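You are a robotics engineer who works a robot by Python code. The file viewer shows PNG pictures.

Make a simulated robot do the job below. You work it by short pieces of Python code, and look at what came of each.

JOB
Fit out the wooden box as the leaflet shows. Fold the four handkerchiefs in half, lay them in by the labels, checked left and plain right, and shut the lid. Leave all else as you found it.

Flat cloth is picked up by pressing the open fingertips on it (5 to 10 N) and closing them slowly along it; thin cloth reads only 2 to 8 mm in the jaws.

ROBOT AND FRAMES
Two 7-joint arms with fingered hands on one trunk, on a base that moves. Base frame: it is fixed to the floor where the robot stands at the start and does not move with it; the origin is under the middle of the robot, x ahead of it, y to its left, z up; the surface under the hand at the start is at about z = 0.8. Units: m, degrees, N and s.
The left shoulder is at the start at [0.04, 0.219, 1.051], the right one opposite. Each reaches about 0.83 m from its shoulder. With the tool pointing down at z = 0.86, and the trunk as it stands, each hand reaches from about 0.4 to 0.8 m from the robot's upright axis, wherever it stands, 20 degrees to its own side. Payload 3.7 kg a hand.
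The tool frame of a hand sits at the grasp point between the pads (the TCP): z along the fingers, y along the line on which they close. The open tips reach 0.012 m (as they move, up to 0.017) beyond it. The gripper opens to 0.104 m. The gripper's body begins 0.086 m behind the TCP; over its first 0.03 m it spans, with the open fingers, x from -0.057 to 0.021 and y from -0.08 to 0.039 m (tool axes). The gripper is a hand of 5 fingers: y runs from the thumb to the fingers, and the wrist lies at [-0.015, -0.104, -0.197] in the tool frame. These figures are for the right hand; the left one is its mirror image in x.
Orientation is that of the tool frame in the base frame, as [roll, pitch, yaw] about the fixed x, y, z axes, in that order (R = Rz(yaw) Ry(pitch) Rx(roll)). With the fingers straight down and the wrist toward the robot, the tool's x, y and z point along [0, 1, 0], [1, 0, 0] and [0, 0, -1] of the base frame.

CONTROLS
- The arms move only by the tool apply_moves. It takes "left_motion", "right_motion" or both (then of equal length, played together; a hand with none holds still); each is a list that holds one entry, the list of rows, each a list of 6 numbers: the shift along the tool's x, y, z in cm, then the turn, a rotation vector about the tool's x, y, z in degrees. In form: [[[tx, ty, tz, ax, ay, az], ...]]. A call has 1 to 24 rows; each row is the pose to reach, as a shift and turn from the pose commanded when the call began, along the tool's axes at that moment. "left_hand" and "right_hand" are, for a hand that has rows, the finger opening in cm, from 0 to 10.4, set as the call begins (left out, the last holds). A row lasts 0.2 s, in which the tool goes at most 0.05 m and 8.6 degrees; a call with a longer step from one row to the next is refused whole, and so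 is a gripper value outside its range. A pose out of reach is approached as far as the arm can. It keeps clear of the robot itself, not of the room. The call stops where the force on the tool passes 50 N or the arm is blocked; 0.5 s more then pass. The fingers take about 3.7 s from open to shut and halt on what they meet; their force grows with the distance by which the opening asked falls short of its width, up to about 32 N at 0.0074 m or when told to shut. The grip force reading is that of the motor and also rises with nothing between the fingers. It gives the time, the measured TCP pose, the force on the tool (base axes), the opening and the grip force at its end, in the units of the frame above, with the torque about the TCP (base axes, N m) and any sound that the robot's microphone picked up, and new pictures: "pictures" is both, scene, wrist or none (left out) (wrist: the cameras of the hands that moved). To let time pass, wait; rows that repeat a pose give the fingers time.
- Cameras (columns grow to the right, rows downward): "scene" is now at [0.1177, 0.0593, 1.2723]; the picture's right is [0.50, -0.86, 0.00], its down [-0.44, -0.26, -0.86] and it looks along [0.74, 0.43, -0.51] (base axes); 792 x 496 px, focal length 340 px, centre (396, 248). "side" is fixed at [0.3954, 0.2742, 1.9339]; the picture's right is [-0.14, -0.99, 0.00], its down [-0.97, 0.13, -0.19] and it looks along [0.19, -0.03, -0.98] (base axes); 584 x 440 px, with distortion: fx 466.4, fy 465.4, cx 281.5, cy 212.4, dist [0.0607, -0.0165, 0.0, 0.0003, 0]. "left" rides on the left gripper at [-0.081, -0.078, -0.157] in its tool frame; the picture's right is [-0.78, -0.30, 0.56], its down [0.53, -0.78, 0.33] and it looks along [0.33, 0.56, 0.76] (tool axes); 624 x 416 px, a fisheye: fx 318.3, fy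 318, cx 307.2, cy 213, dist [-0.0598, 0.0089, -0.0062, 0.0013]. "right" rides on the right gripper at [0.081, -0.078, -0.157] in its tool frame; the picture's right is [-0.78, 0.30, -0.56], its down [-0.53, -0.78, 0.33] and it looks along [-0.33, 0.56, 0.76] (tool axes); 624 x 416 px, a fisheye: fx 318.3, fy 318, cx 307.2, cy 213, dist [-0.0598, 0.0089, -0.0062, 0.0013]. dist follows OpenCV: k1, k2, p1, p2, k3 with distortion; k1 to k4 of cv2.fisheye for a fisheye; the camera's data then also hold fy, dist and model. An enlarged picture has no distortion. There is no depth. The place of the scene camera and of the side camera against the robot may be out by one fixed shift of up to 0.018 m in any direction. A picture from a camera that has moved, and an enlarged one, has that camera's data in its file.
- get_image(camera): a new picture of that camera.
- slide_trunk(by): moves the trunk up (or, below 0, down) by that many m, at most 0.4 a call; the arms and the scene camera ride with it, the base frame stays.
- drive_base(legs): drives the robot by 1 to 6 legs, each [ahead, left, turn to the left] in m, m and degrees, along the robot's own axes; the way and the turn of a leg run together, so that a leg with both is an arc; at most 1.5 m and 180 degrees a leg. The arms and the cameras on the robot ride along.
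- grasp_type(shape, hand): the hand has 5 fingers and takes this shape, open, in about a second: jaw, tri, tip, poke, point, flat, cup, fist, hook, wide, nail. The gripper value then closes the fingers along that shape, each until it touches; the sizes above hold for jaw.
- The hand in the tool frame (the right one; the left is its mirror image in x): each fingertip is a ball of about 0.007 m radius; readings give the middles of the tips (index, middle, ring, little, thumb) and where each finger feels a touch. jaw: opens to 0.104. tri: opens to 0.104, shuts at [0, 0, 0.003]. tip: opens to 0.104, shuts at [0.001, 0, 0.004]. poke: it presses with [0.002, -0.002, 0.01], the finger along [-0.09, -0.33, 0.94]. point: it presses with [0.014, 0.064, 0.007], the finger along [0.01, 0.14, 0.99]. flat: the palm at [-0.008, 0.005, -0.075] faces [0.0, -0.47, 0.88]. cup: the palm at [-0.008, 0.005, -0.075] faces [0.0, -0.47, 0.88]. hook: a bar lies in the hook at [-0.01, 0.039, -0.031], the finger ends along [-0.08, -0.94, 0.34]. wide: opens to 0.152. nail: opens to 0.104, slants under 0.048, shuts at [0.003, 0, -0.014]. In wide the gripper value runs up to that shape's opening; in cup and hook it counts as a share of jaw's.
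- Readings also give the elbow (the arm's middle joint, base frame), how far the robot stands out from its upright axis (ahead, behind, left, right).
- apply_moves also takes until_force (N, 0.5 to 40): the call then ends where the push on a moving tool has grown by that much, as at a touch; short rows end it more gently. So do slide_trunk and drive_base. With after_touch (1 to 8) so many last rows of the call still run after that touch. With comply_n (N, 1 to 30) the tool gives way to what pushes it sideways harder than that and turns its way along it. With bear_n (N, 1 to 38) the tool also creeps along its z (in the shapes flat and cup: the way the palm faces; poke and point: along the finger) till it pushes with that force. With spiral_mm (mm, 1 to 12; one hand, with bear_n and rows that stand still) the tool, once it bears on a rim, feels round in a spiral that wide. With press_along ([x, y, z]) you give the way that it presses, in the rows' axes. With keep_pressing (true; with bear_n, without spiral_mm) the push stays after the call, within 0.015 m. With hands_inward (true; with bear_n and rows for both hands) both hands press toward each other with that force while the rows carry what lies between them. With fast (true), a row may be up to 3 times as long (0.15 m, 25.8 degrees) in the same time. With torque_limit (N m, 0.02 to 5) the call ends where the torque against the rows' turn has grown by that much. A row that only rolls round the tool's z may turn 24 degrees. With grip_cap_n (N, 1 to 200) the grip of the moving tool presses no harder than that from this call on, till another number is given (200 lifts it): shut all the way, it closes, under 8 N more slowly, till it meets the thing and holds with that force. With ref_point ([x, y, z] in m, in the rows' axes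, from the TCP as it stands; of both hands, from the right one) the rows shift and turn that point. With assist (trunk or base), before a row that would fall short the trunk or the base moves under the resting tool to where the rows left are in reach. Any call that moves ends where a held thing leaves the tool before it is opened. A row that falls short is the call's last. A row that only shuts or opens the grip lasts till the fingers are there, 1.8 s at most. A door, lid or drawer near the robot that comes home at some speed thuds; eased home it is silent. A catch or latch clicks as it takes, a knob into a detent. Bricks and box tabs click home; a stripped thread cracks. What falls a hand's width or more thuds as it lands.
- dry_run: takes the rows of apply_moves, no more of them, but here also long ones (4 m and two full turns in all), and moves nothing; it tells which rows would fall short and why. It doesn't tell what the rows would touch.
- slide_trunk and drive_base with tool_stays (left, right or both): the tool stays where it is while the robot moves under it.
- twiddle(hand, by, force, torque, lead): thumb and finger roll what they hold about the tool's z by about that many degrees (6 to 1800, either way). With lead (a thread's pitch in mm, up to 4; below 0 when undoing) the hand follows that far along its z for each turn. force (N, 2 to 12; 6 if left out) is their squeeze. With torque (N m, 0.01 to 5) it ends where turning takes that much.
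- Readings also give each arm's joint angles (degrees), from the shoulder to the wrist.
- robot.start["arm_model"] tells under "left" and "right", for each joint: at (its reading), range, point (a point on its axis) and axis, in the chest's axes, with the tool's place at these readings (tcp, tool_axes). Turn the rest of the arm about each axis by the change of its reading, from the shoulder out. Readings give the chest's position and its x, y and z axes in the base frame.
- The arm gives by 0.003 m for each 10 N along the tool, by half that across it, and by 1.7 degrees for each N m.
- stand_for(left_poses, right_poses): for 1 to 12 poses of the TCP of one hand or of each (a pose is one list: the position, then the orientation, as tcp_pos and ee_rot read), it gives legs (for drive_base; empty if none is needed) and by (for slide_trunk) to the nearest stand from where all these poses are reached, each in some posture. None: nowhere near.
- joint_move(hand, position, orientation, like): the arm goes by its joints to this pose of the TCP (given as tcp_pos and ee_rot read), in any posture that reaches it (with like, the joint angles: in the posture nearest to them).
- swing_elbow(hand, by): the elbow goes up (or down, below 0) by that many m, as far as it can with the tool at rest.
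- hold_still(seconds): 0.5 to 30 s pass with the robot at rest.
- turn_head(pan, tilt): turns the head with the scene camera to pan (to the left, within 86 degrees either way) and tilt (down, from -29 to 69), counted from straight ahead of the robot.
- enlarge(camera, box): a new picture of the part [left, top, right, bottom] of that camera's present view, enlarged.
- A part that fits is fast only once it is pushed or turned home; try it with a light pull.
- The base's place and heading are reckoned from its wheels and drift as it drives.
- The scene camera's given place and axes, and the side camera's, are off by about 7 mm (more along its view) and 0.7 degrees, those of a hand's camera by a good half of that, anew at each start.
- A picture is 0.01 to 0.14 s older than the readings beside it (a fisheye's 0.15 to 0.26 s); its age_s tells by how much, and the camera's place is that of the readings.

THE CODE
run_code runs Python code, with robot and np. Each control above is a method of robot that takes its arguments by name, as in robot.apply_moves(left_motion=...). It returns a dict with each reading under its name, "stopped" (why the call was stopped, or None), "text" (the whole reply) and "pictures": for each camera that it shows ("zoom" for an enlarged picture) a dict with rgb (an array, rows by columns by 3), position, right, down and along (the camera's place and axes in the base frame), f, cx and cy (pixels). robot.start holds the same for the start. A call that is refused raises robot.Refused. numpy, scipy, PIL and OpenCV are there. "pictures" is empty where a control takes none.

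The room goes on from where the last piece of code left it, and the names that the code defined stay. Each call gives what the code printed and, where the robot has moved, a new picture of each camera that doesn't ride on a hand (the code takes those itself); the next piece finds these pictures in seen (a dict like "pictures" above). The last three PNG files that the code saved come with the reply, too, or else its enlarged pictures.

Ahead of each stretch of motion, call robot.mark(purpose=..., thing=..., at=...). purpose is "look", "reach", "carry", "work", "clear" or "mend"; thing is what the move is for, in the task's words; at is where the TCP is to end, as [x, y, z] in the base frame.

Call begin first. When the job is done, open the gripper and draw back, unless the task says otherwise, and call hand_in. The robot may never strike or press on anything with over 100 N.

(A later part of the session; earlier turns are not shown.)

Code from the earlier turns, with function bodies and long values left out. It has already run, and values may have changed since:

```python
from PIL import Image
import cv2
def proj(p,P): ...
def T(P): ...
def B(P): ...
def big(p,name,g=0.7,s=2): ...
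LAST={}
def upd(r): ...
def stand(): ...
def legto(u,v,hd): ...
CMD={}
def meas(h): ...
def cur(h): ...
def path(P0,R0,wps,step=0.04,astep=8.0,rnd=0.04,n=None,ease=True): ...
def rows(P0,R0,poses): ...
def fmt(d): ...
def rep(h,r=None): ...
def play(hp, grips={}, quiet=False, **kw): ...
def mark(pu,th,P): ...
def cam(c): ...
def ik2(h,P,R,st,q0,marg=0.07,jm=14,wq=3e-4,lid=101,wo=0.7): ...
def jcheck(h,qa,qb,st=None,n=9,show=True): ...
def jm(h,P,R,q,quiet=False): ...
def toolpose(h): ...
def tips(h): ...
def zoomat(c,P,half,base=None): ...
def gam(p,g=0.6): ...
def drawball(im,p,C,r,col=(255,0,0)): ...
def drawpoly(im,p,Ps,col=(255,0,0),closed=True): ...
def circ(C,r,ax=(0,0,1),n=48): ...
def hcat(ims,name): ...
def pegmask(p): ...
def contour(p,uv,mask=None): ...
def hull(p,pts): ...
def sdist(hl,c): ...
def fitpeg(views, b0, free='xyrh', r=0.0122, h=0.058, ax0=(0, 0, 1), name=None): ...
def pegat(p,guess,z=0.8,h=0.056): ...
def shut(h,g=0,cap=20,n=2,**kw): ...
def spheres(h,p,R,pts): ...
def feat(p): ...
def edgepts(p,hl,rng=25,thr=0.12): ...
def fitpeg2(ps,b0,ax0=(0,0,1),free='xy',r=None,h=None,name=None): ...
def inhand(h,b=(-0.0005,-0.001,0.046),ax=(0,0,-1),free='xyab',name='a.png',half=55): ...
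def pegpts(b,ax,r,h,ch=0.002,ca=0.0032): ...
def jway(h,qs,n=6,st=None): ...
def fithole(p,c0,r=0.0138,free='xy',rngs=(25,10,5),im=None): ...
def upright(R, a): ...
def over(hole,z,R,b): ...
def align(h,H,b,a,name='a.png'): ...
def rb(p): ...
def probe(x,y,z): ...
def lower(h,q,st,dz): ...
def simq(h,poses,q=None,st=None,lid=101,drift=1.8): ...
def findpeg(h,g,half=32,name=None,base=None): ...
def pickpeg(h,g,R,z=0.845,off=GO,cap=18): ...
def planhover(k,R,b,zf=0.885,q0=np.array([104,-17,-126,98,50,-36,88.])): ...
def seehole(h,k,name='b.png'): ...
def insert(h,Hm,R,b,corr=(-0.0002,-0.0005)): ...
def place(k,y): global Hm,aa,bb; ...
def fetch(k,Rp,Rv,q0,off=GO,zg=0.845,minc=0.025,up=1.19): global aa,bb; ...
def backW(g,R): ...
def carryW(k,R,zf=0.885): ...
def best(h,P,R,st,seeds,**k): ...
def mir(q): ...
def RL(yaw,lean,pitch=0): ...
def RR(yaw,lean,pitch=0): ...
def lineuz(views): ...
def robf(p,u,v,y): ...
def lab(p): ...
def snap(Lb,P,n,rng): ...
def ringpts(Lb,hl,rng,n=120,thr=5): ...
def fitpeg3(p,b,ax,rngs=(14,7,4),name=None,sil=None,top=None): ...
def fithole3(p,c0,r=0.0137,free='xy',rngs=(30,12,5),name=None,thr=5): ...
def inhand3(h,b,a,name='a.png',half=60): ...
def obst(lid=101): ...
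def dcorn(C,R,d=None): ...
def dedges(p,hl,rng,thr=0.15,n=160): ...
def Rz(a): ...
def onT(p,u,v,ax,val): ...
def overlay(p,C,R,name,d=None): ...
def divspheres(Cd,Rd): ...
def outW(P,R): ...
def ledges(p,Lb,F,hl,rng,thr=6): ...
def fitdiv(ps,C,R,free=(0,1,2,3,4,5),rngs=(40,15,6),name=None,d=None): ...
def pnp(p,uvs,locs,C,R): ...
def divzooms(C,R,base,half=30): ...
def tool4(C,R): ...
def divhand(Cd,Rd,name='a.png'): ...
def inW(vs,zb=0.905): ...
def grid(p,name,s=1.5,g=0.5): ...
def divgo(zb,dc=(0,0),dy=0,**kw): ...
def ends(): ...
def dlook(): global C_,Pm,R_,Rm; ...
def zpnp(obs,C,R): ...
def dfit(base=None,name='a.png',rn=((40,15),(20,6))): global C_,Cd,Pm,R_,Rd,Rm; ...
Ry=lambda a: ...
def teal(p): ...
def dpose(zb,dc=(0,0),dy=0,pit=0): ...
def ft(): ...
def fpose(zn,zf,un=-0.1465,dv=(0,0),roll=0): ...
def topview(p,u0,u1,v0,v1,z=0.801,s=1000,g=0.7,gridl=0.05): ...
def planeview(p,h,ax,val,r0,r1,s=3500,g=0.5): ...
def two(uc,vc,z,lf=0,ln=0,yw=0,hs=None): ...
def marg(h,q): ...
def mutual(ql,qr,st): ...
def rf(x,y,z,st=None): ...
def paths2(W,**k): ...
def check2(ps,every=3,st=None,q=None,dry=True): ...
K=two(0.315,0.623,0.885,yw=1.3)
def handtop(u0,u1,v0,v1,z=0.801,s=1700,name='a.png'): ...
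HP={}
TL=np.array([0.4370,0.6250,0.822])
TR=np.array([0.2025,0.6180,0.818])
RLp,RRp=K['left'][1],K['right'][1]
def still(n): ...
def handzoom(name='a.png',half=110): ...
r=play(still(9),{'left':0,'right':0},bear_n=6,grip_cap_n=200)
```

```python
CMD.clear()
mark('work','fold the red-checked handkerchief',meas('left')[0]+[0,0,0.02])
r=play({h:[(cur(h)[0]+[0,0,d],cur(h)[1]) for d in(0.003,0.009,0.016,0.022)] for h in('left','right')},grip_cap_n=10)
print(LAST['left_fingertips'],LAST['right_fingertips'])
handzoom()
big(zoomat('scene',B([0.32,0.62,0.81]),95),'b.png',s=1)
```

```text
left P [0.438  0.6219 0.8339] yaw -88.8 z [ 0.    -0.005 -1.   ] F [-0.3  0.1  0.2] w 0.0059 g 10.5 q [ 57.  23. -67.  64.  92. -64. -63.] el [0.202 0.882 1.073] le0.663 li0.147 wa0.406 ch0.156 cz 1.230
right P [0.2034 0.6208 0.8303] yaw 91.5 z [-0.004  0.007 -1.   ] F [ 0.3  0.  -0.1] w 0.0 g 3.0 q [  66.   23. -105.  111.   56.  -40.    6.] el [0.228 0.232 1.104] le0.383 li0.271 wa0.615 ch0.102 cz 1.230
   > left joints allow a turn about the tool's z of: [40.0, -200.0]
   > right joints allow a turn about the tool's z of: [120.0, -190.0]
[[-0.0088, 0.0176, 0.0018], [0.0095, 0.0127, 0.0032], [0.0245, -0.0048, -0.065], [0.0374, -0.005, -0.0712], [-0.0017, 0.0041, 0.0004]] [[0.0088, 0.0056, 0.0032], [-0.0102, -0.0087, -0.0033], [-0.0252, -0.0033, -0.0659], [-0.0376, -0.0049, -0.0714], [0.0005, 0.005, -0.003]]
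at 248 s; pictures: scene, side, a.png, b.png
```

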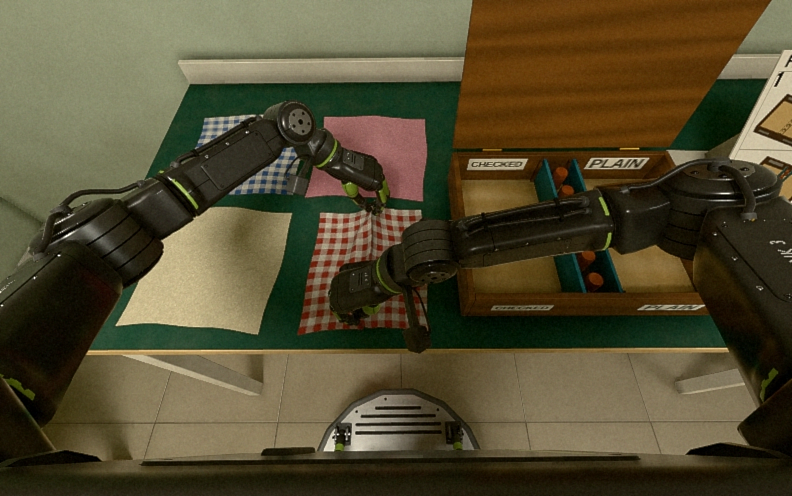

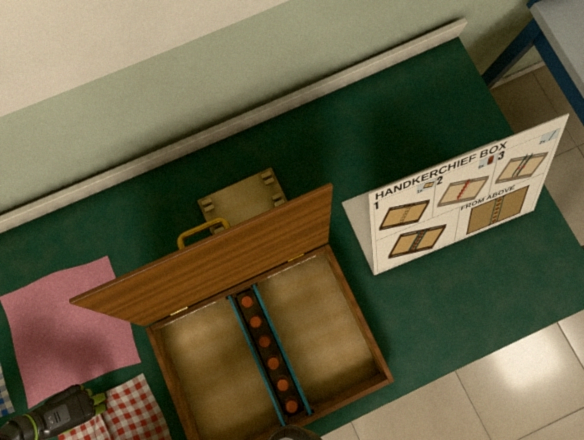

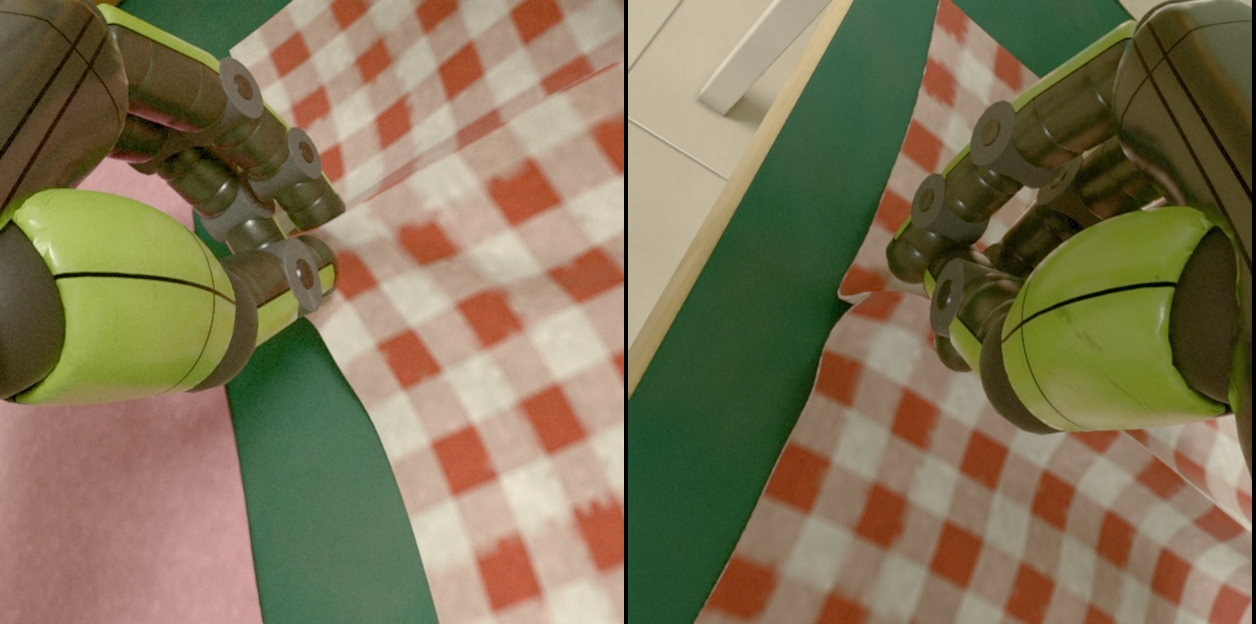

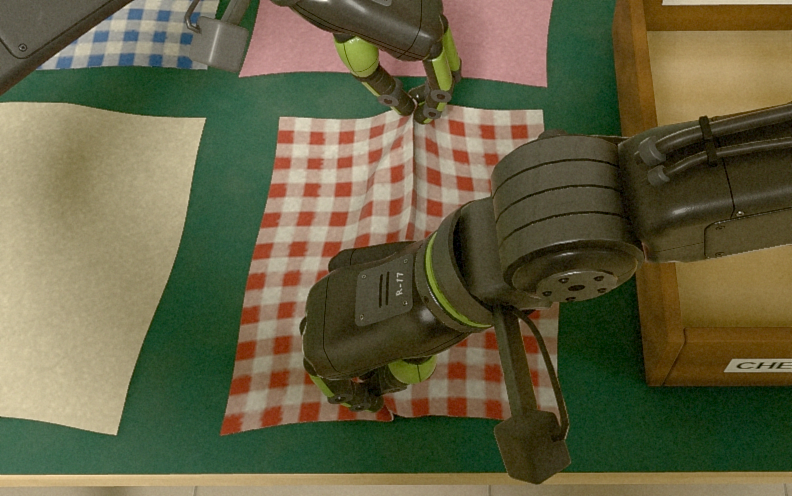

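```python
mark('mend','pinch the near end of the red-checked handkerchief again',meas('right')[0]+[0,0,-0.02])
r=upd(robot.grasp_type(shape='tip',hand='right')); rep('right',r); rep('left'); print(LAST['right_fingertips'])
handzoom()
handtop(0.14,0.5,0.45,0.8,z=0.799,name='b.png')
```

```text
right P [0.2034 0.621  0.8301] yaw 91.5 z [-0.004  0.007 -1.   ] F [0.3 0.  0. ] w 0.0927 g 0.0 q [  66.   23. -105.  111.   56.  -40.    6.] el [0.228 0.232 1.104] le0.383 li0.271 wa0.615 ch0.101 cz 1.230
left P [0.4378 0.6219 0.8336] yaw -88.9 z [ 0.    -0.005 -1.   ] F [-0.2  0.1  0.3] w 0.0042 g 10.5 q [ 57.  22. -67.  64.  92. -64. -63.] el [0.202 0.882 1.073] le0.663 li0.146 wa0.406 ch0.156 cz 1.230
[[0.004, 0.054, 0.0036], [-0.0094, -0.0061, -0.0439], [-0.0251, -0.0058, -0.0576], [-0.0364, -0.0079, -0.0637], [-0.0012, -0.058, 0.0014]]
at 250 s; pictures: scene, side, a.png, b.png
```

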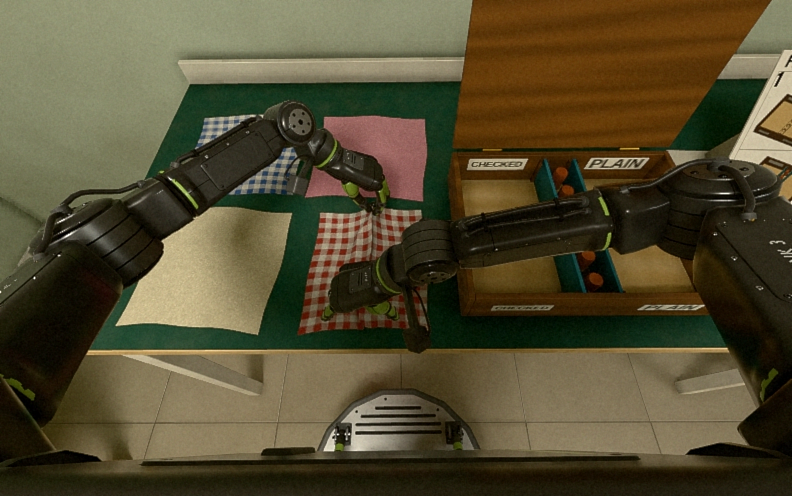

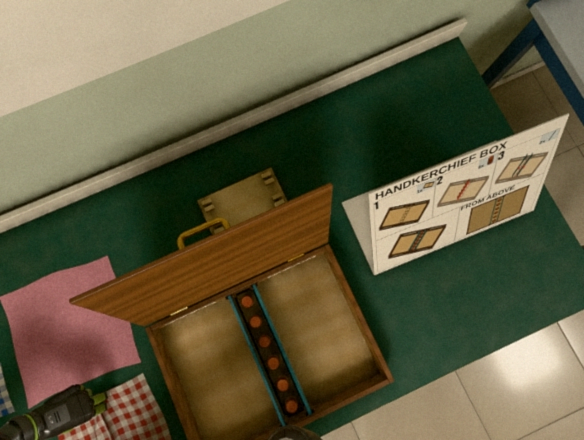

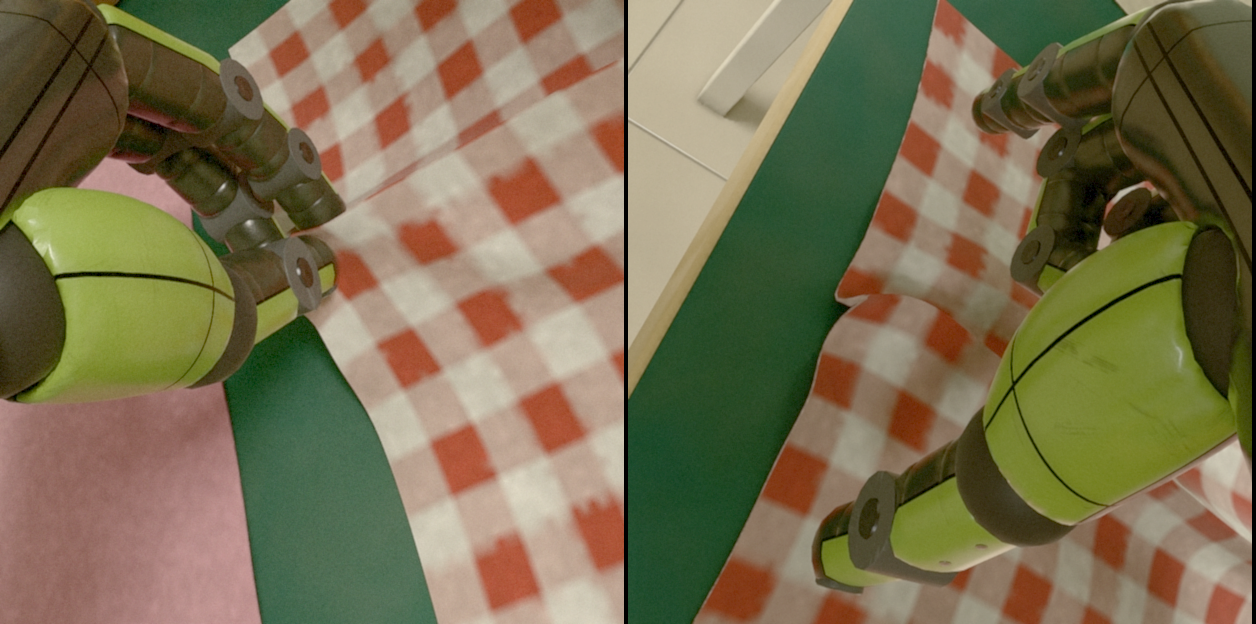

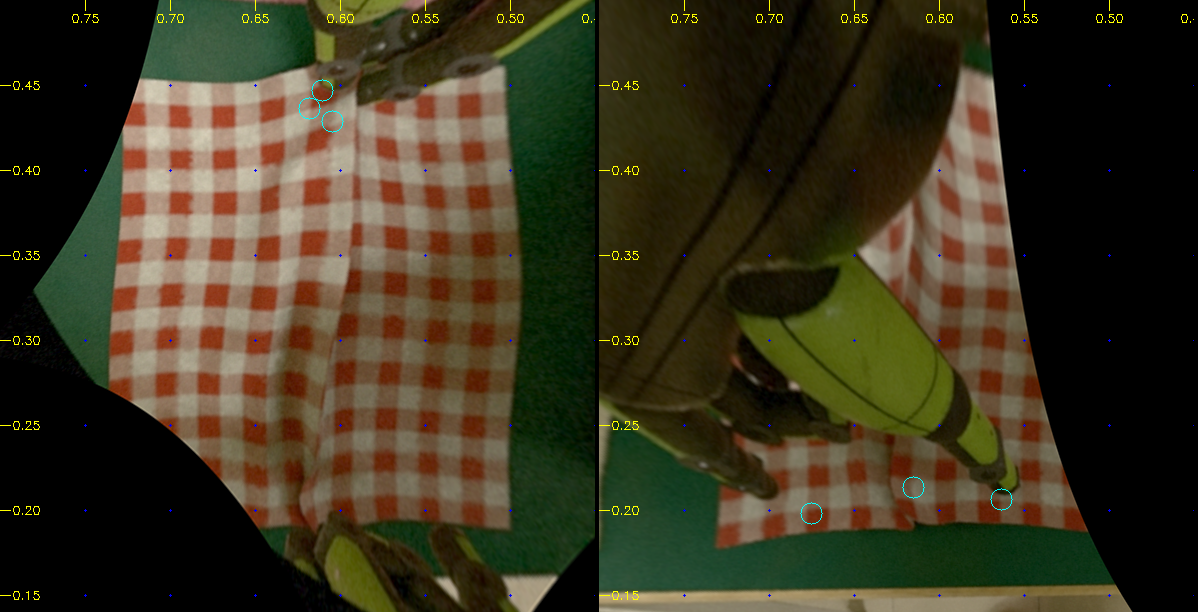

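```python
P,R=cur('right'); TR=np.array([0.2115,0.617,0.8125])
mark('mend','pinch the near end of the red-checked handkerchief again',TR)
ps=[(P+(TR+[0,0,0.012]-P)*t,RRp) for t in np.linspace(0.1,1,9)]+[(TR+[0,0,0.005],RRp),(TR,RRp)]
r=play({'right':ps},{'right':3.2})
r=play({'right':[cur('right')]*4},bear_n=6); print(LAST['right_fingertips'])
if LAST['right_force'][2]>4:
    r=play({'right':[cur('right')]*3},{'right':0},bear_n=6,grip_cap_n=12); print(LAST['right_fingertips'])
handzoom()
```

```text
right P [0.2118 0.6171 0.8125] yaw 91.5 z [ 0.004 -0.002 -1.   ] F [0.2 0.  0. ] w 0.029 g 0.1 q [  65.   23. -106.  108.   56.  -38.    3.] el [0.226 0.233 1.099] le0.383 li0.269 wa0.617 ch0.118 cz 1.230
   > right joints allow a turn about the tool's z of: [120.0, -180.0]
right P [0.2117 0.6178 0.8101] yaw 91.6 z [ 0.005 -0.002 -1.   ] F [ 0.1 -0.3  6.1] w 0.0294 g 0.1 q [  64.   23. -106.  108.   56.  -38.    3.] el [0.227 0.234 1.097] le0.384 li0.269 wa0.618 ch0.120 cz 1.230
   > left_mean force: [-0.22, 0.13, 0.3]
   > right_mean force: [0.37, -0.39, 4.45]
   > right_touch: [[0.003, 0.0244, 0.0121], -, -, -, -]
   > right joints allow a turn about the tool's z of: [120.0, -180.0]
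[[-0.0004, 0.0221, 0.0043], [-0.01, -0.0035, -0.0467], [-0.0253, -0.0071, -0.0545], [-0.036, -0.0078, -0.0616], [-0.0003, -0.024, 0.0025]]
right P [0.2116 0.6163 0.8095] yaw 91.1 z [ 0.004 -0.003 -1.   ] F [-0.2 -2.8  5.4] w 0.0 g 11.6 q [  64.   23. -106.  108.   56.  -38.    4.] el [0.225 0.233 1.096] le0.383 li0.270 wa0.619 ch0.119 cz 1.230
   > left_mean force: [-0.06, 0.26, 0.31]
   > right_mean force: [0.72, -2.53, 6.36]
   > right joints allow a turn about the tool's z of: [120.0, -180.0]
[[0.0027, -0.0018, 0.0014], [-0.0089, -0.0037, -0.057], [-0.0243, -0.0052, -0.0638], [-0.0366, -0.007, -0.0687], [0.0002, -0.0156, 0.0032]]
at 257 s; pictures: scene, side, a.png
```

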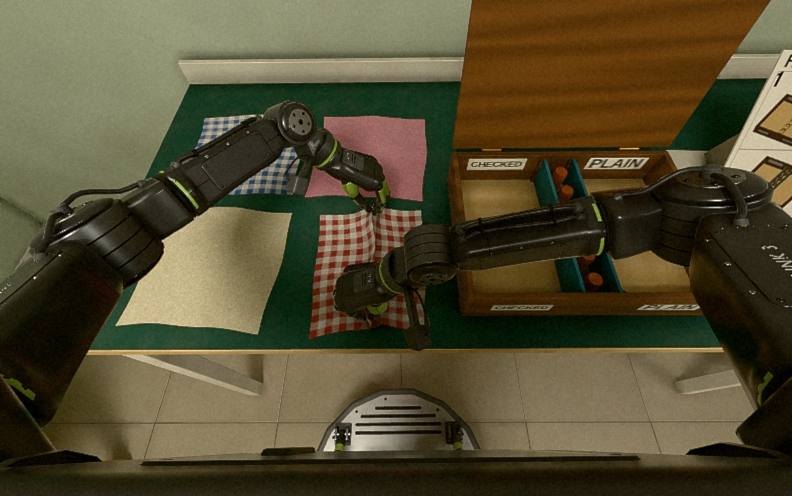

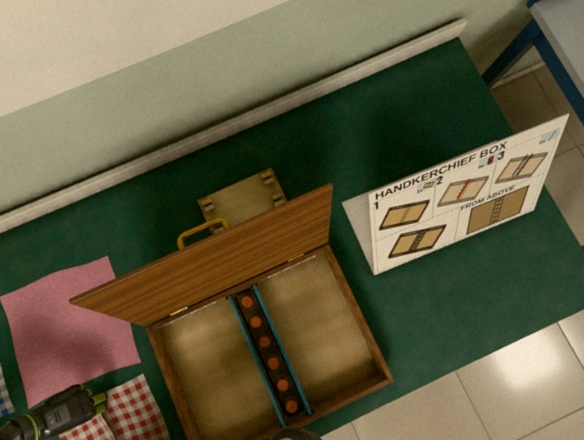

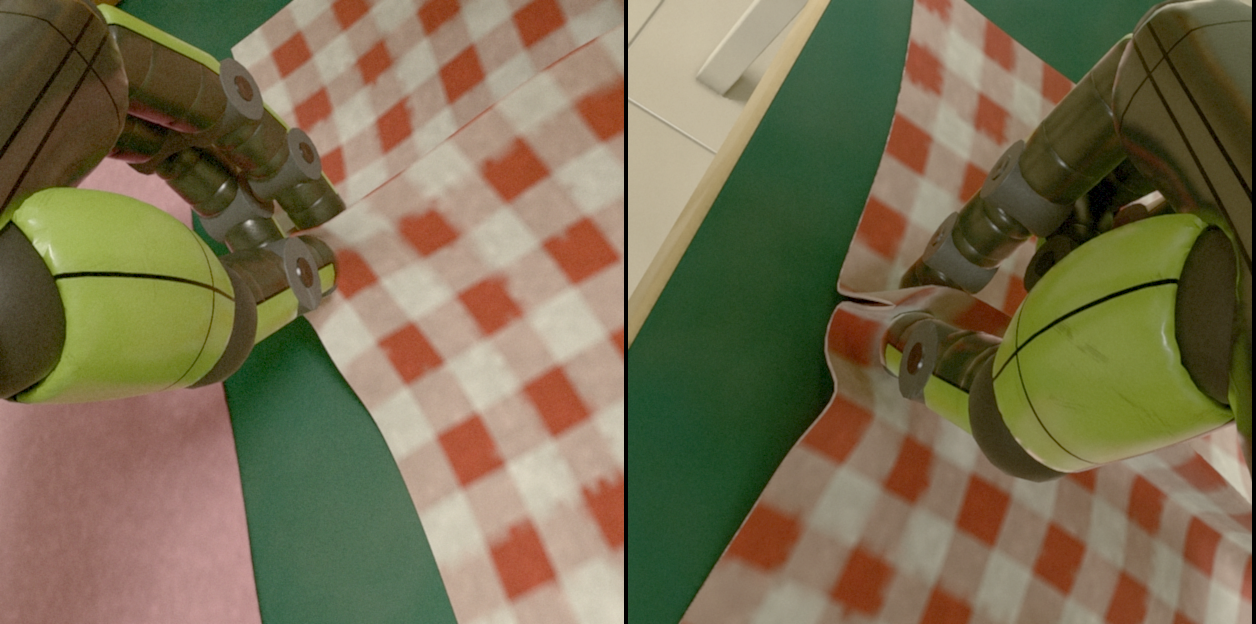

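```python
CMD.clear()
PL,RL0=cur('left'); PR,RR0=cur('right')
W={'left':[(np.r_[PL[:2],0.86],RL0),([PL[0]-0.001,PL[1],1.02],RL(-89,22))],'right':[(np.r_[PR[:2],0.856],RR0),([PR[0],PR[1],1.017],RR0)]}
PS={'left':path(PL,RL0,W['left'],n=9,step=0.025),'right':path(PR,RR0,W['right'],n=9,step=0.025)}
print([round(a[0][2]-b[0][2],3) for a,b in zip(PS['left'],PS['right'])])
qq=check2(PS,dry=False)
mark('work','fold the red-checked handkerchief',PS['left'][-1][0])
r=play(PS)
print(LAST['left_fingertips'],LAST['right_fingertips'])
HP={h:cam(h) for h in('left','right')}; hcat([gam(HP['left'],0.7),gam(HP['right'],0.7)],'a.png')
big(zoomat('scene',B([0.32,0.62,0.93]),110),'b.png',s=1)
```

```text
[np.float64(0.022), np.float64(0.02), np.float64(0.017), np.float64(0.015), np.float64(0.012), np.float64(0.009), np.float64(0.007), np.float64(0.004), np.float64(0.003)]
2 l [59, 27, -65, 76, 88, -65, -55] e0.000 le0.666 li0.155 wa0.418 ch0.170 | r [69, 25, -99, 115, 61, -46, 6] e0.000 le0.382 li0.270 wa0.611 ch0.091 mu0.101
5 l [62, 33, -63, 90, 82, -64, -47] e0.000 le0.672 li0.168 wa0.430 ch0.185 | r [75, 25, -92, 121, 70, -54, 8] e0.000 le0.386 li0.267 wa0.601 ch0.089 mu0.071
8 l [66, 35, -61, 99, 78, -65, -42] e0.000 le0.678 li0.180 wa0.441 ch0.194 | r [81, 25, -84, 123, 79, -60, 9] e0.000 le0.395 li0.266 wa0.594 ch0.089 mu0.049
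min {'left': 'le0.664 li0.148 wa0.406 ch0.158', 'right': 'le0.382 li0.266 wa0.594 ch0.089'} mutual 0.049 err 0.0000
left P [0.4362 0.6222 1.0208] yaw -89.0 z [ 0.373  0.007 -0.928] F [-2.   0.6  0.3] w 0.0042 g 9.6 q [ 68.  36. -63.  99.  79. -64. -41.] el [0.196 0.949 1.138] le0.677 li0.180 wa0.441 ch0.196 cz 1.231
right P [0.2118 0.6165 1.0147] yaw 91.1 z [ 0.004 -0.002 -1.   ] F [ 0.6 -0.1 -0.2] w 0.0 g 11.6 q [ 86.  26. -90. 124.  80. -54.  10.] el [0.252 0.22  1.213] le0.401 li0.269 wa0.592 ch0.089 cz 1.231
   > left joints allow a turn about the tool's z of: [150.0, -90.0]
   > right joints allow a turn about the tool's z of: [140.0, -190.0]
[[-0.0096, 0.0175, 0.0038], [0.0091, 0.0119, 0.0034], [0.0245, -0.0048, -0.065], [0.0374, -0.005, -0.0712], [-0.0017, 0.0041, 0.0004]] [[0.0034, -0.0012, 0.0023], [-0.0084, -0.0032, -0.0585], [-0.0254, -0.0056, -0.0655], [-0.0373, -0.004, -0.0694], [0.0002, -0.0156, 0.0032]]
at 260 s; pictures: scene, side, a.png, b.png
```

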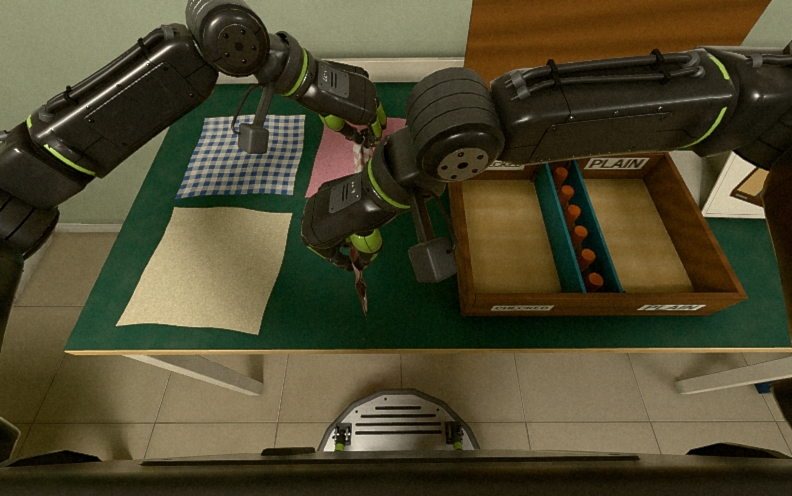

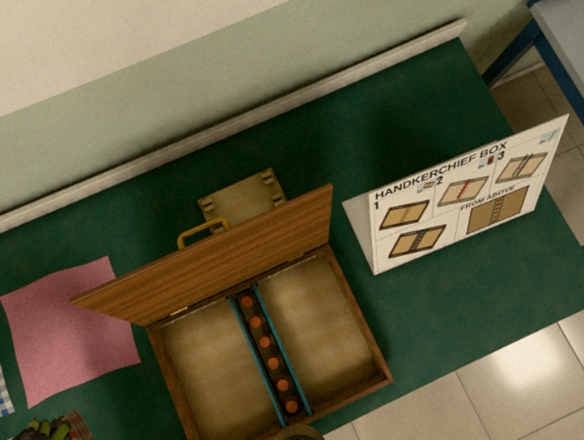

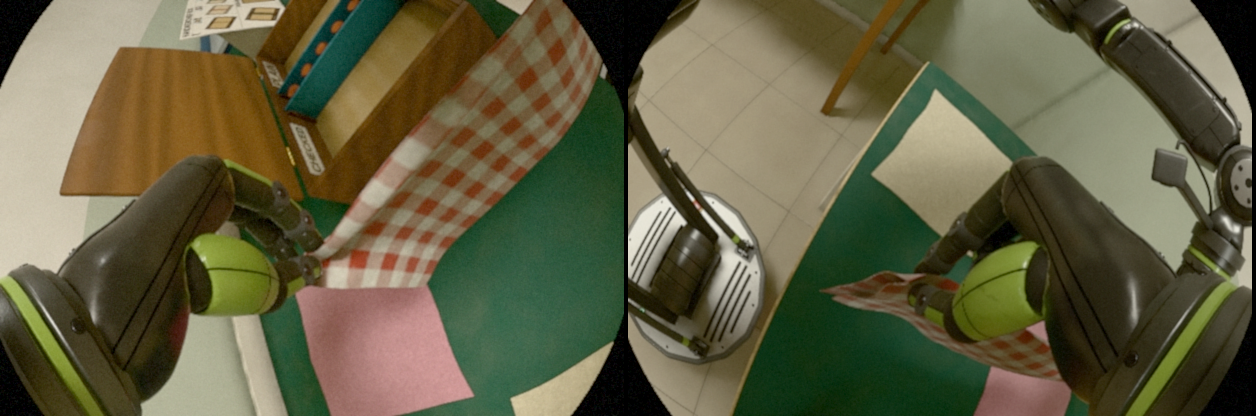

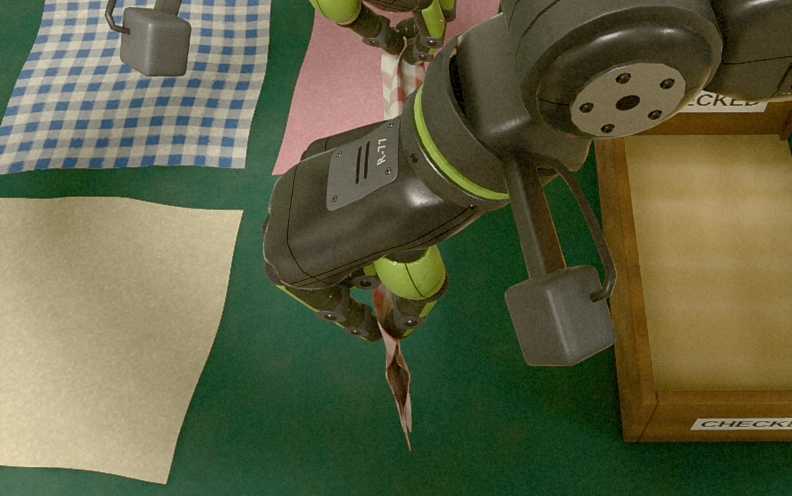

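```python
def sideview(p,v,u0,u1,z0,z1,s=1700,g=0.6):
    H=int((z1-z0)*s); Wd=int((u1-u0)*s)
    zz,uu=np.meshgrid(z1-(np.arange(H)+0.5)/s,u0+(np.arange(Wd)+0.5)/s,indexing='ij')
    vv=v(uu) if callable(v) else np.full(uu.shape,v)
    uv=proj(p,B(np.stack([uu.ravel(),vv.ravel(),zz.ravel()],1))).astype(np.float32)
    im=cv2.remap(gam(p,g),uv[:,0].reshape(H,Wd),uv[:,1].reshape(H,Wd),cv2.INTER_CUBIC)
    for u in np.arange(np.ceil(u0/0.05)*0.05,u1,0.05):
        x=int((u-u0)*s); cv2.putText(im,'%.2f'%u,(x-14,12),0,0.4,(255,255,0),1)
        for z in np.arange(np.ceil(z0/0.025)*0.025,z1,0.025): cv2.circle(im,(x,int((z1-z)*s)),1,(0,0,255),-1)
    for z in np.arange(np.ceil(z0/0.025)*0.025,z1,0.025): cv2.putText(im,'%.3f'%z,(2,int((z1-z)*s)+4),0,0.4,(255,255,0),1)
    return im
def pinch(h): t=T(tips(h)); return (t[4]+(t[0] if LAST[h+'_shape']=='tip' else (t[0]+t[1])/2))/2
a,b=pinch('right'),pinch('left'); print(a,b)
vf=lambda u: a[1]+(u-a[0])*(b[1]-a[1])/(b[0]-a[0])
hcat([sideview(HP[h],vf,0.15,0.5,0.85,1.06) for h in('left','right')],'a.png')
z1=zoomat('right',B([0.195,0.607,0.92]),45,HP['right']); z2=zoomat('left',B([0.45,0.612,0.91]),45,HP['left']); hcat([gam(z2,0.6),gam(z1,0.6)],'b.png')
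```

```text
[0.2102 0.6081 1.012 ] [0.4362 0.6128 1.0186]
at 260 s; pictures: a.png, b.png
```

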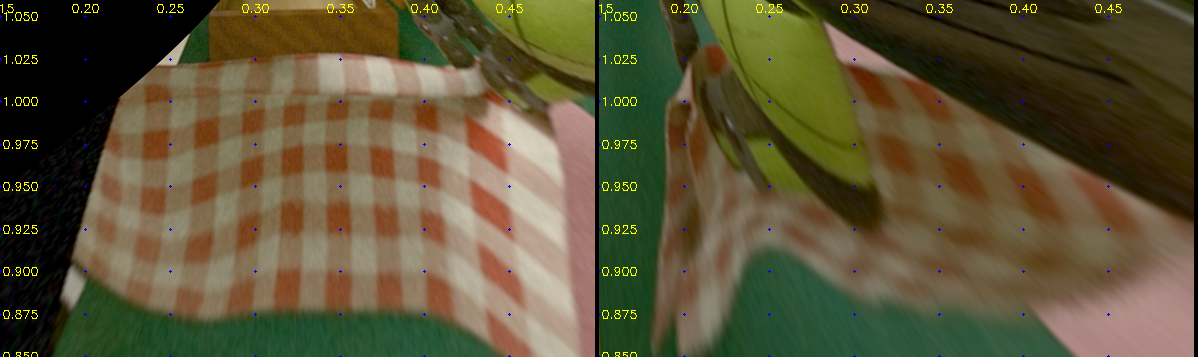

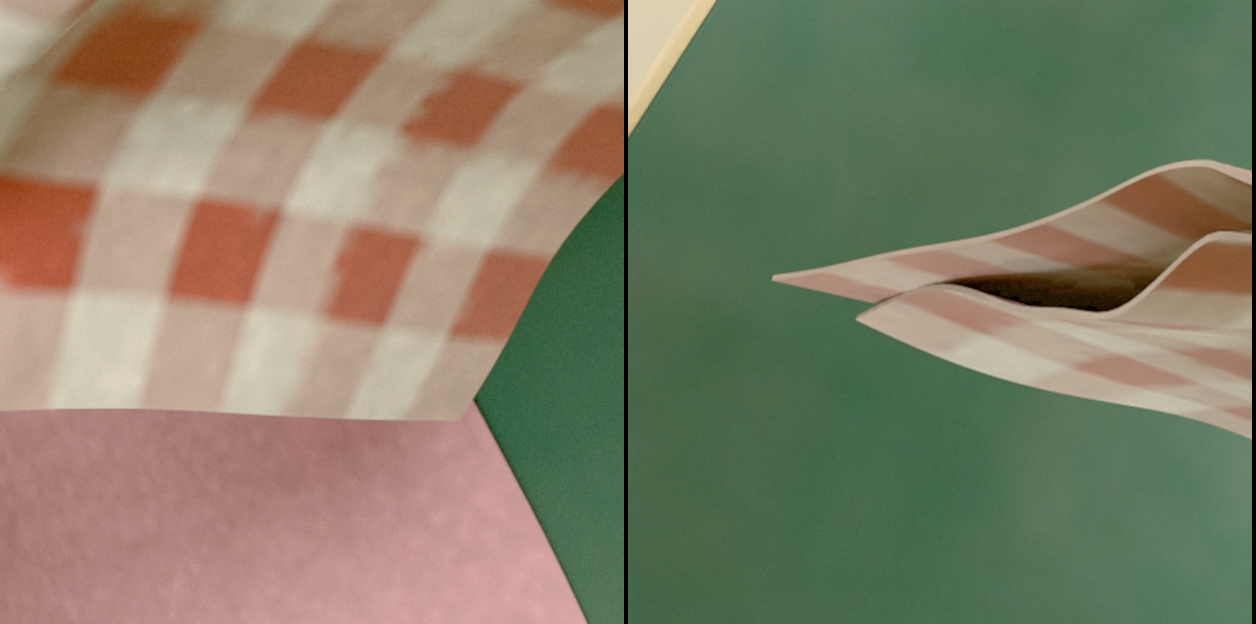

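```python
s0=stand()
mark('carry','red-checked handkerchief',[0.478,0.425,1.02])
r=upd(robot.drive_base(legs=[legto(s0[0]+0.042,s0[1]-0.195,s0[2])])); CMD.clear(); print(r['stopped'],stand())
rep('left');rep('right'); print(pinch('right'),pinch('left'))
HP={h:cam(h) for h in('left','right')}; sc=cam('scene')
hcat([topview(HP[h],0.17,0.57,0.15,0.5,z=0.885,s=1750) for h in('left','right')],'a.png')
hcat([gam(HP['left'],0.7),gam(HP['right'],0.7)],'b.png')
Image.fromarray(topview(sc,0.15,0.6,-0.05,0.55,z=0.885,s=1500)).save('c.png')
```

```text
None (np.float64(-0.040251235518621545), np.float64(0.3675719494727862), np.float64(0.8815023099776682), np.float64(1.2304000000000002))
left P [0.4806 0.4352 1.0205] yaw -89.2 z [ 0.373  0.006 -0.928] F [-1.5  0.7  0.5] w 0.0042 g 10.3 q [ 68.  36. -63.  99.  79. -64. -41.] el [0.241 0.763 1.138] le0.486 li0.055 wa0.397 ch0.196 cz 1.230
right P [0.2562 0.4302 1.0146] yaw 91.0 z [ 0.002  0.    -1.   ] F [ 0.5 -0.  -0.3] w 0.0 g 12.6 q [ 86.  26. -90. 124.  80. -54.  10.] el [0.295 0.034 1.213] le0.269 li0.226 wa0.549 ch0.089 cz 1.230
[0.2546 0.4217 1.0118] [0.4806 0.4258 1.0183]
at 262 s; pictures: scene, side, a.png, b.png, c.png
```

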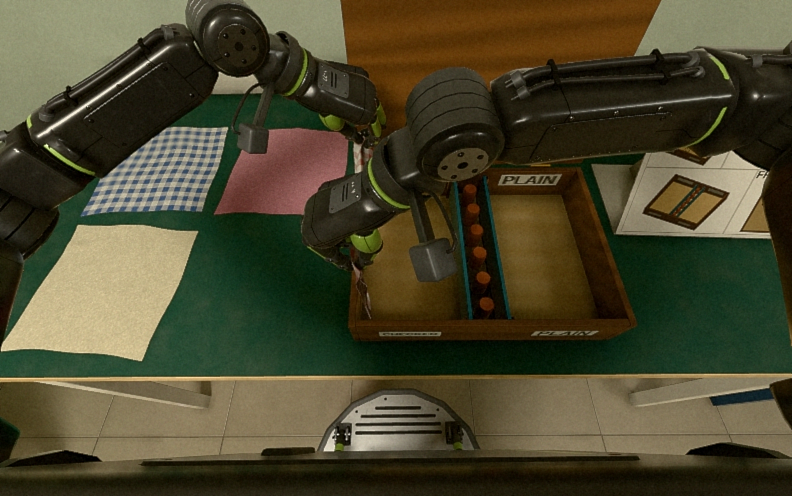

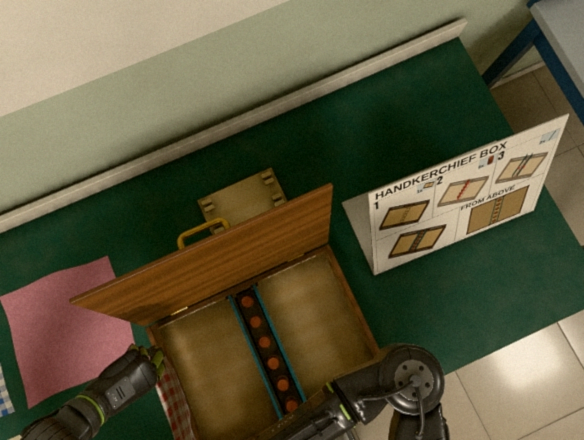

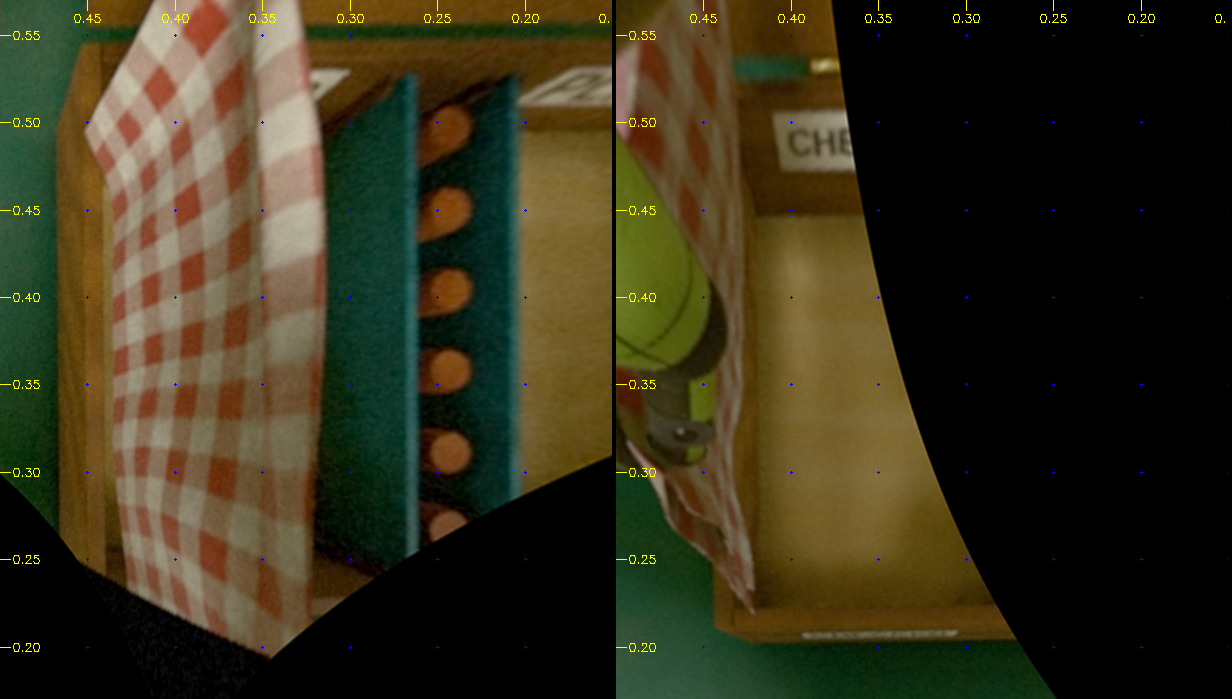

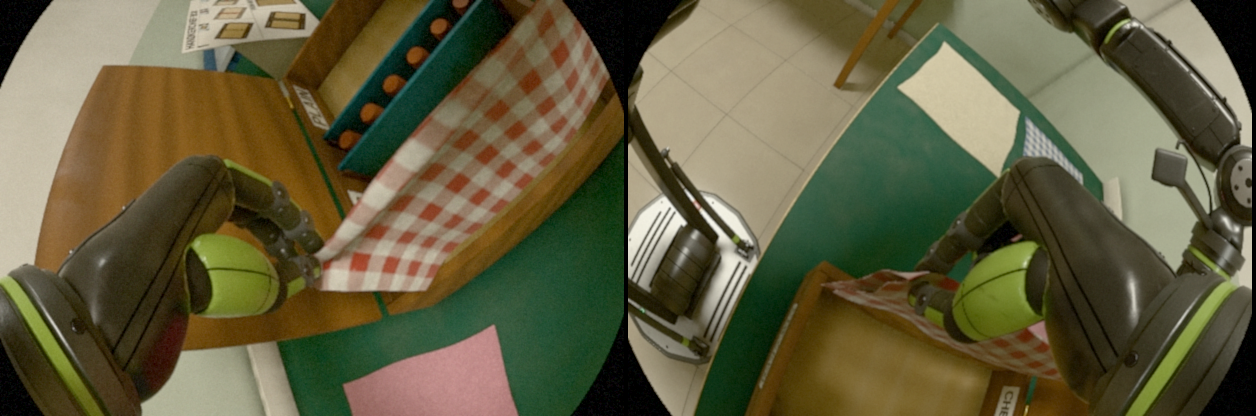

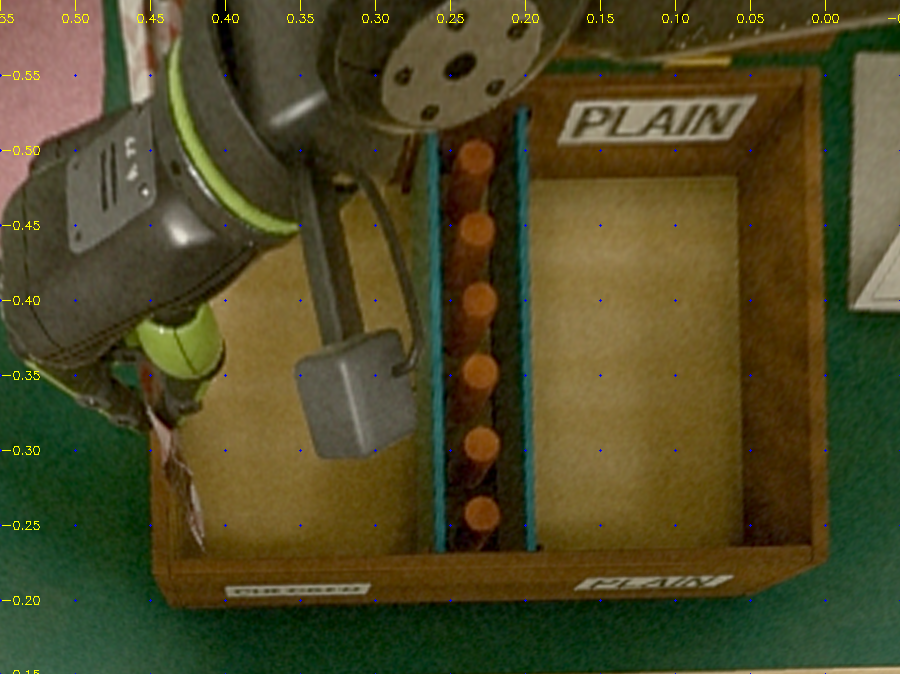

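```python
def laypaths(u_near,vpts,offL=(0.011,0.009,0.005),span=None,lean=26,step=0.018,yw=0.9):
    # vpts: (v,z) of the pinch in the right hand's frame
    out={}; pr,pl=pinch('right'),pinch('left'); span=span or (pl[0]-pr[0])
    for h in('left','right'):
        P,R=cur(h); loc=R.T@(pinch(h)-P); Rn=RL(-90+yw,lean) if h=='left' else RR(90+yw,0)
        W=[]
        for v,z in vpts:
            p=np.array([u_near,v,z])+([span,offL[1],offL[2]] if h=='left' else 0); W.append((p-Rn@loc,Rn))
        out[h]=W
    return paths2(out,step=step,rnd=0.012)
PS=laypaths(0.2635,[(0.419,0.948),(0.385,0.920),(0.301,0.833)])
print(len(PS['left']),PS['left'][-1][0],PS['right'][-1][0])
qq=check2(PS,every=4,dry=False)
mark('carry','red-checked handkerchief',PS['left'][-1][0])
r=play(PS)
HP={h:cam(h) for h in('left','right')}
hcat([gam(HP['left'],0.6),gam(HP['right'],0.6)],'a.png')
hcat([topview(HP[h],0.19,0.56,0.22,0.48,z=0.813,s=2000,g=0.5) for h in('left','right')],'b.png')
```

```text
14 [0.4894 0.3194 0.8402] [0.2652 0.3094 0.8357]
3 l [60, 36, -65, 98, 72, -55, -45] e0.000 le0.482 li0.039 wa0.393 ch0.191 | r [77, 26, -93, 121, 72, -52, 6] e0.000 le0.252 li0.225 wa0.557 ch0.098 mu0.044
7 l [57, 28, -68, 93, 63, -51, -42] e0.000 le0.430 li0.030 wa0.393 ch0.169 | r [69, 36, -94, 122, 69, -48, -3] e0.000 le0.251 li0.217 wa0.575 ch0.098 mu0.044
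11 l [53, 20, -71, 84, 57, -46, -41] e0.000 le0.379 li0.020 wa0.393 ch0.143 | r [62, 44, -95, 120, 69, -43, -15] e0.000 le0.268 li0.208 wa0.575 ch0.104 mu0.044
13 l [52, 16, -72, 80, 55, -44, -41] e0.000 le0.361 li0.016 wa0.393 ch0.132 | r [59, 47, -95, 119, 70, -41, -20] e0.000 le0.271 li0.206 wa0.575 ch0.111 mu0.044
min {'left': 'le0.361 li0.016 wa0.393 ch0.132', 'right': 'le0.249 li0.206 wa0.549 ch0.091'} mutual 0.044 err 0.0000
left P [0.4897 0.3196 0.8403] yaw -89.3 z [ 0.438  0.007 -0.899] F [-2.   0.1  0.6] w 0.0042 g 9.7 q [ 52.  16. -72.  79.  56. -44. -42.] el [0.241 0.661 1.046] le0.359 li0.016 wa0.392 ch0.132 cz 1.230
right P [0.2659 0.3104 0.8355] yaw 91.1 z [ 0.002  0.002 -1.   ] F [ 0.5 -0.   0.1] w 0.0 g 11.8 q [  68.   46. -106.  119.   70.  -35.  -17.] el [ 0.22  -0.061  1.138] le0.271 li0.205 wa0.575 ch0.112 cz 1.230
   > left joints allow a turn about the tool's z of: [100.0, -70.0]
   > right joints allow a turn about the tool's z of: [110.0, -210.0]
at 267 s; pictures: scene, side, a.png, b.png
```

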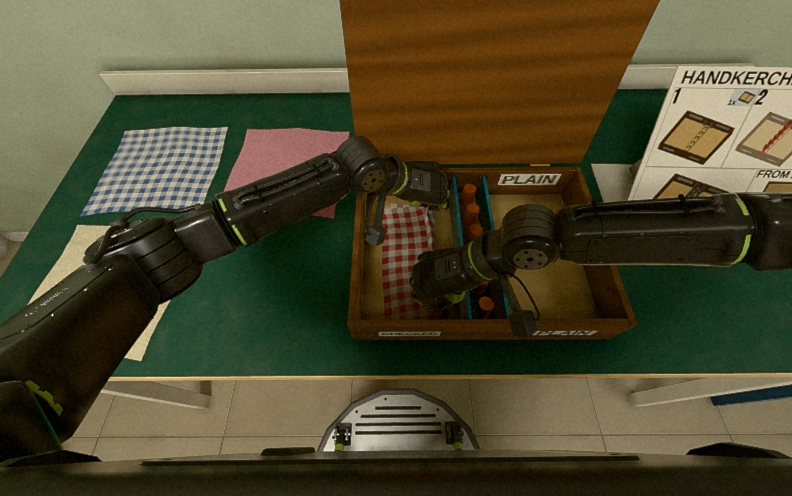

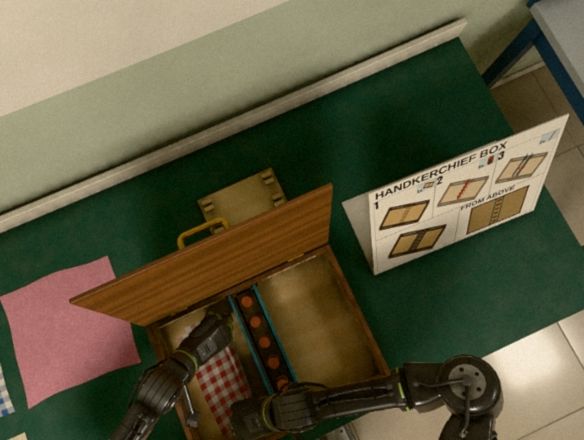

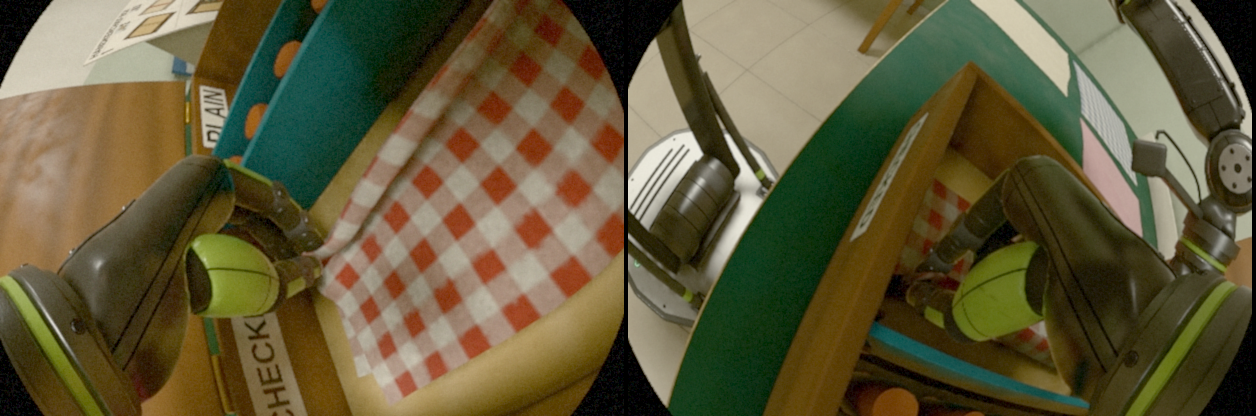

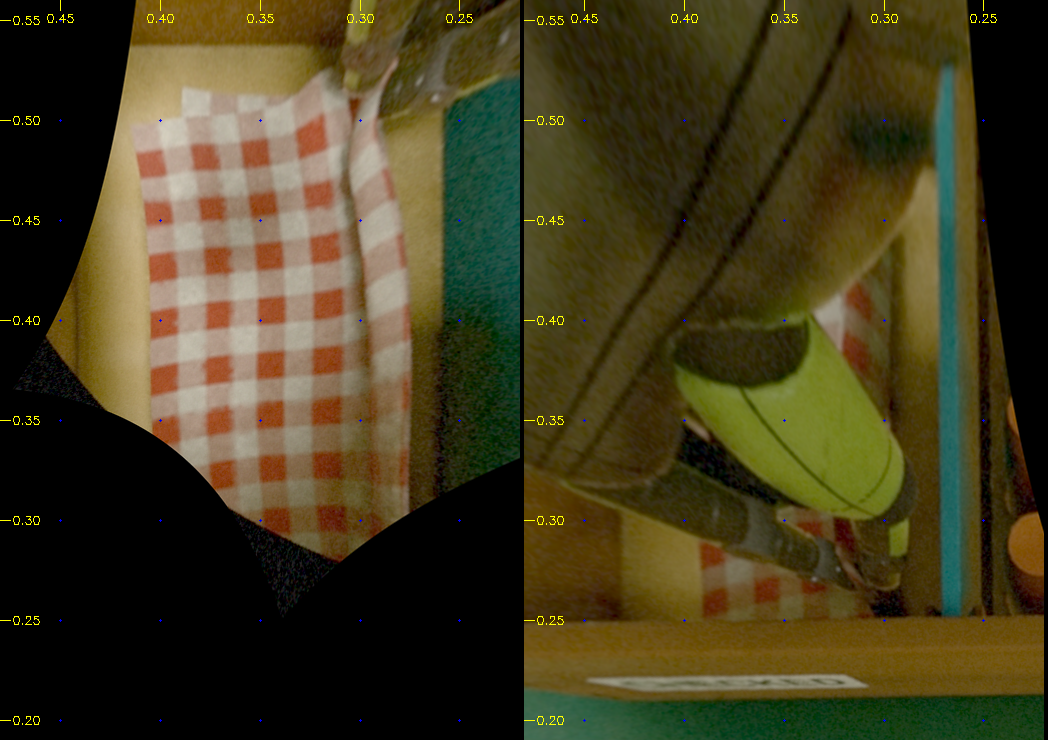

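```python
z=zoomat('scene',B([0.36,0.35,0.81]),70)
zr=zoomat('right',B([0.25,0.38,0.81]),45,HP['right'])
zl=zoomat('left',B([0.49,0.36,0.815]),80,HP['left'])
hcat([topview(z,0.19,0.56,0.22,0.48,z=0.813,s=2000,g=0.5),topview(zoomat('side',B([0.36,0.36,0.81]),70),0.19,0.56,0.24,0.50,z=0.813,s=2000,g=0.5)],'a.png')
hcat([gam(zl,0.5),gam(zr,0.45)],'b.png')
```

```text
at 267 s; pictures: a.png, b.png
```

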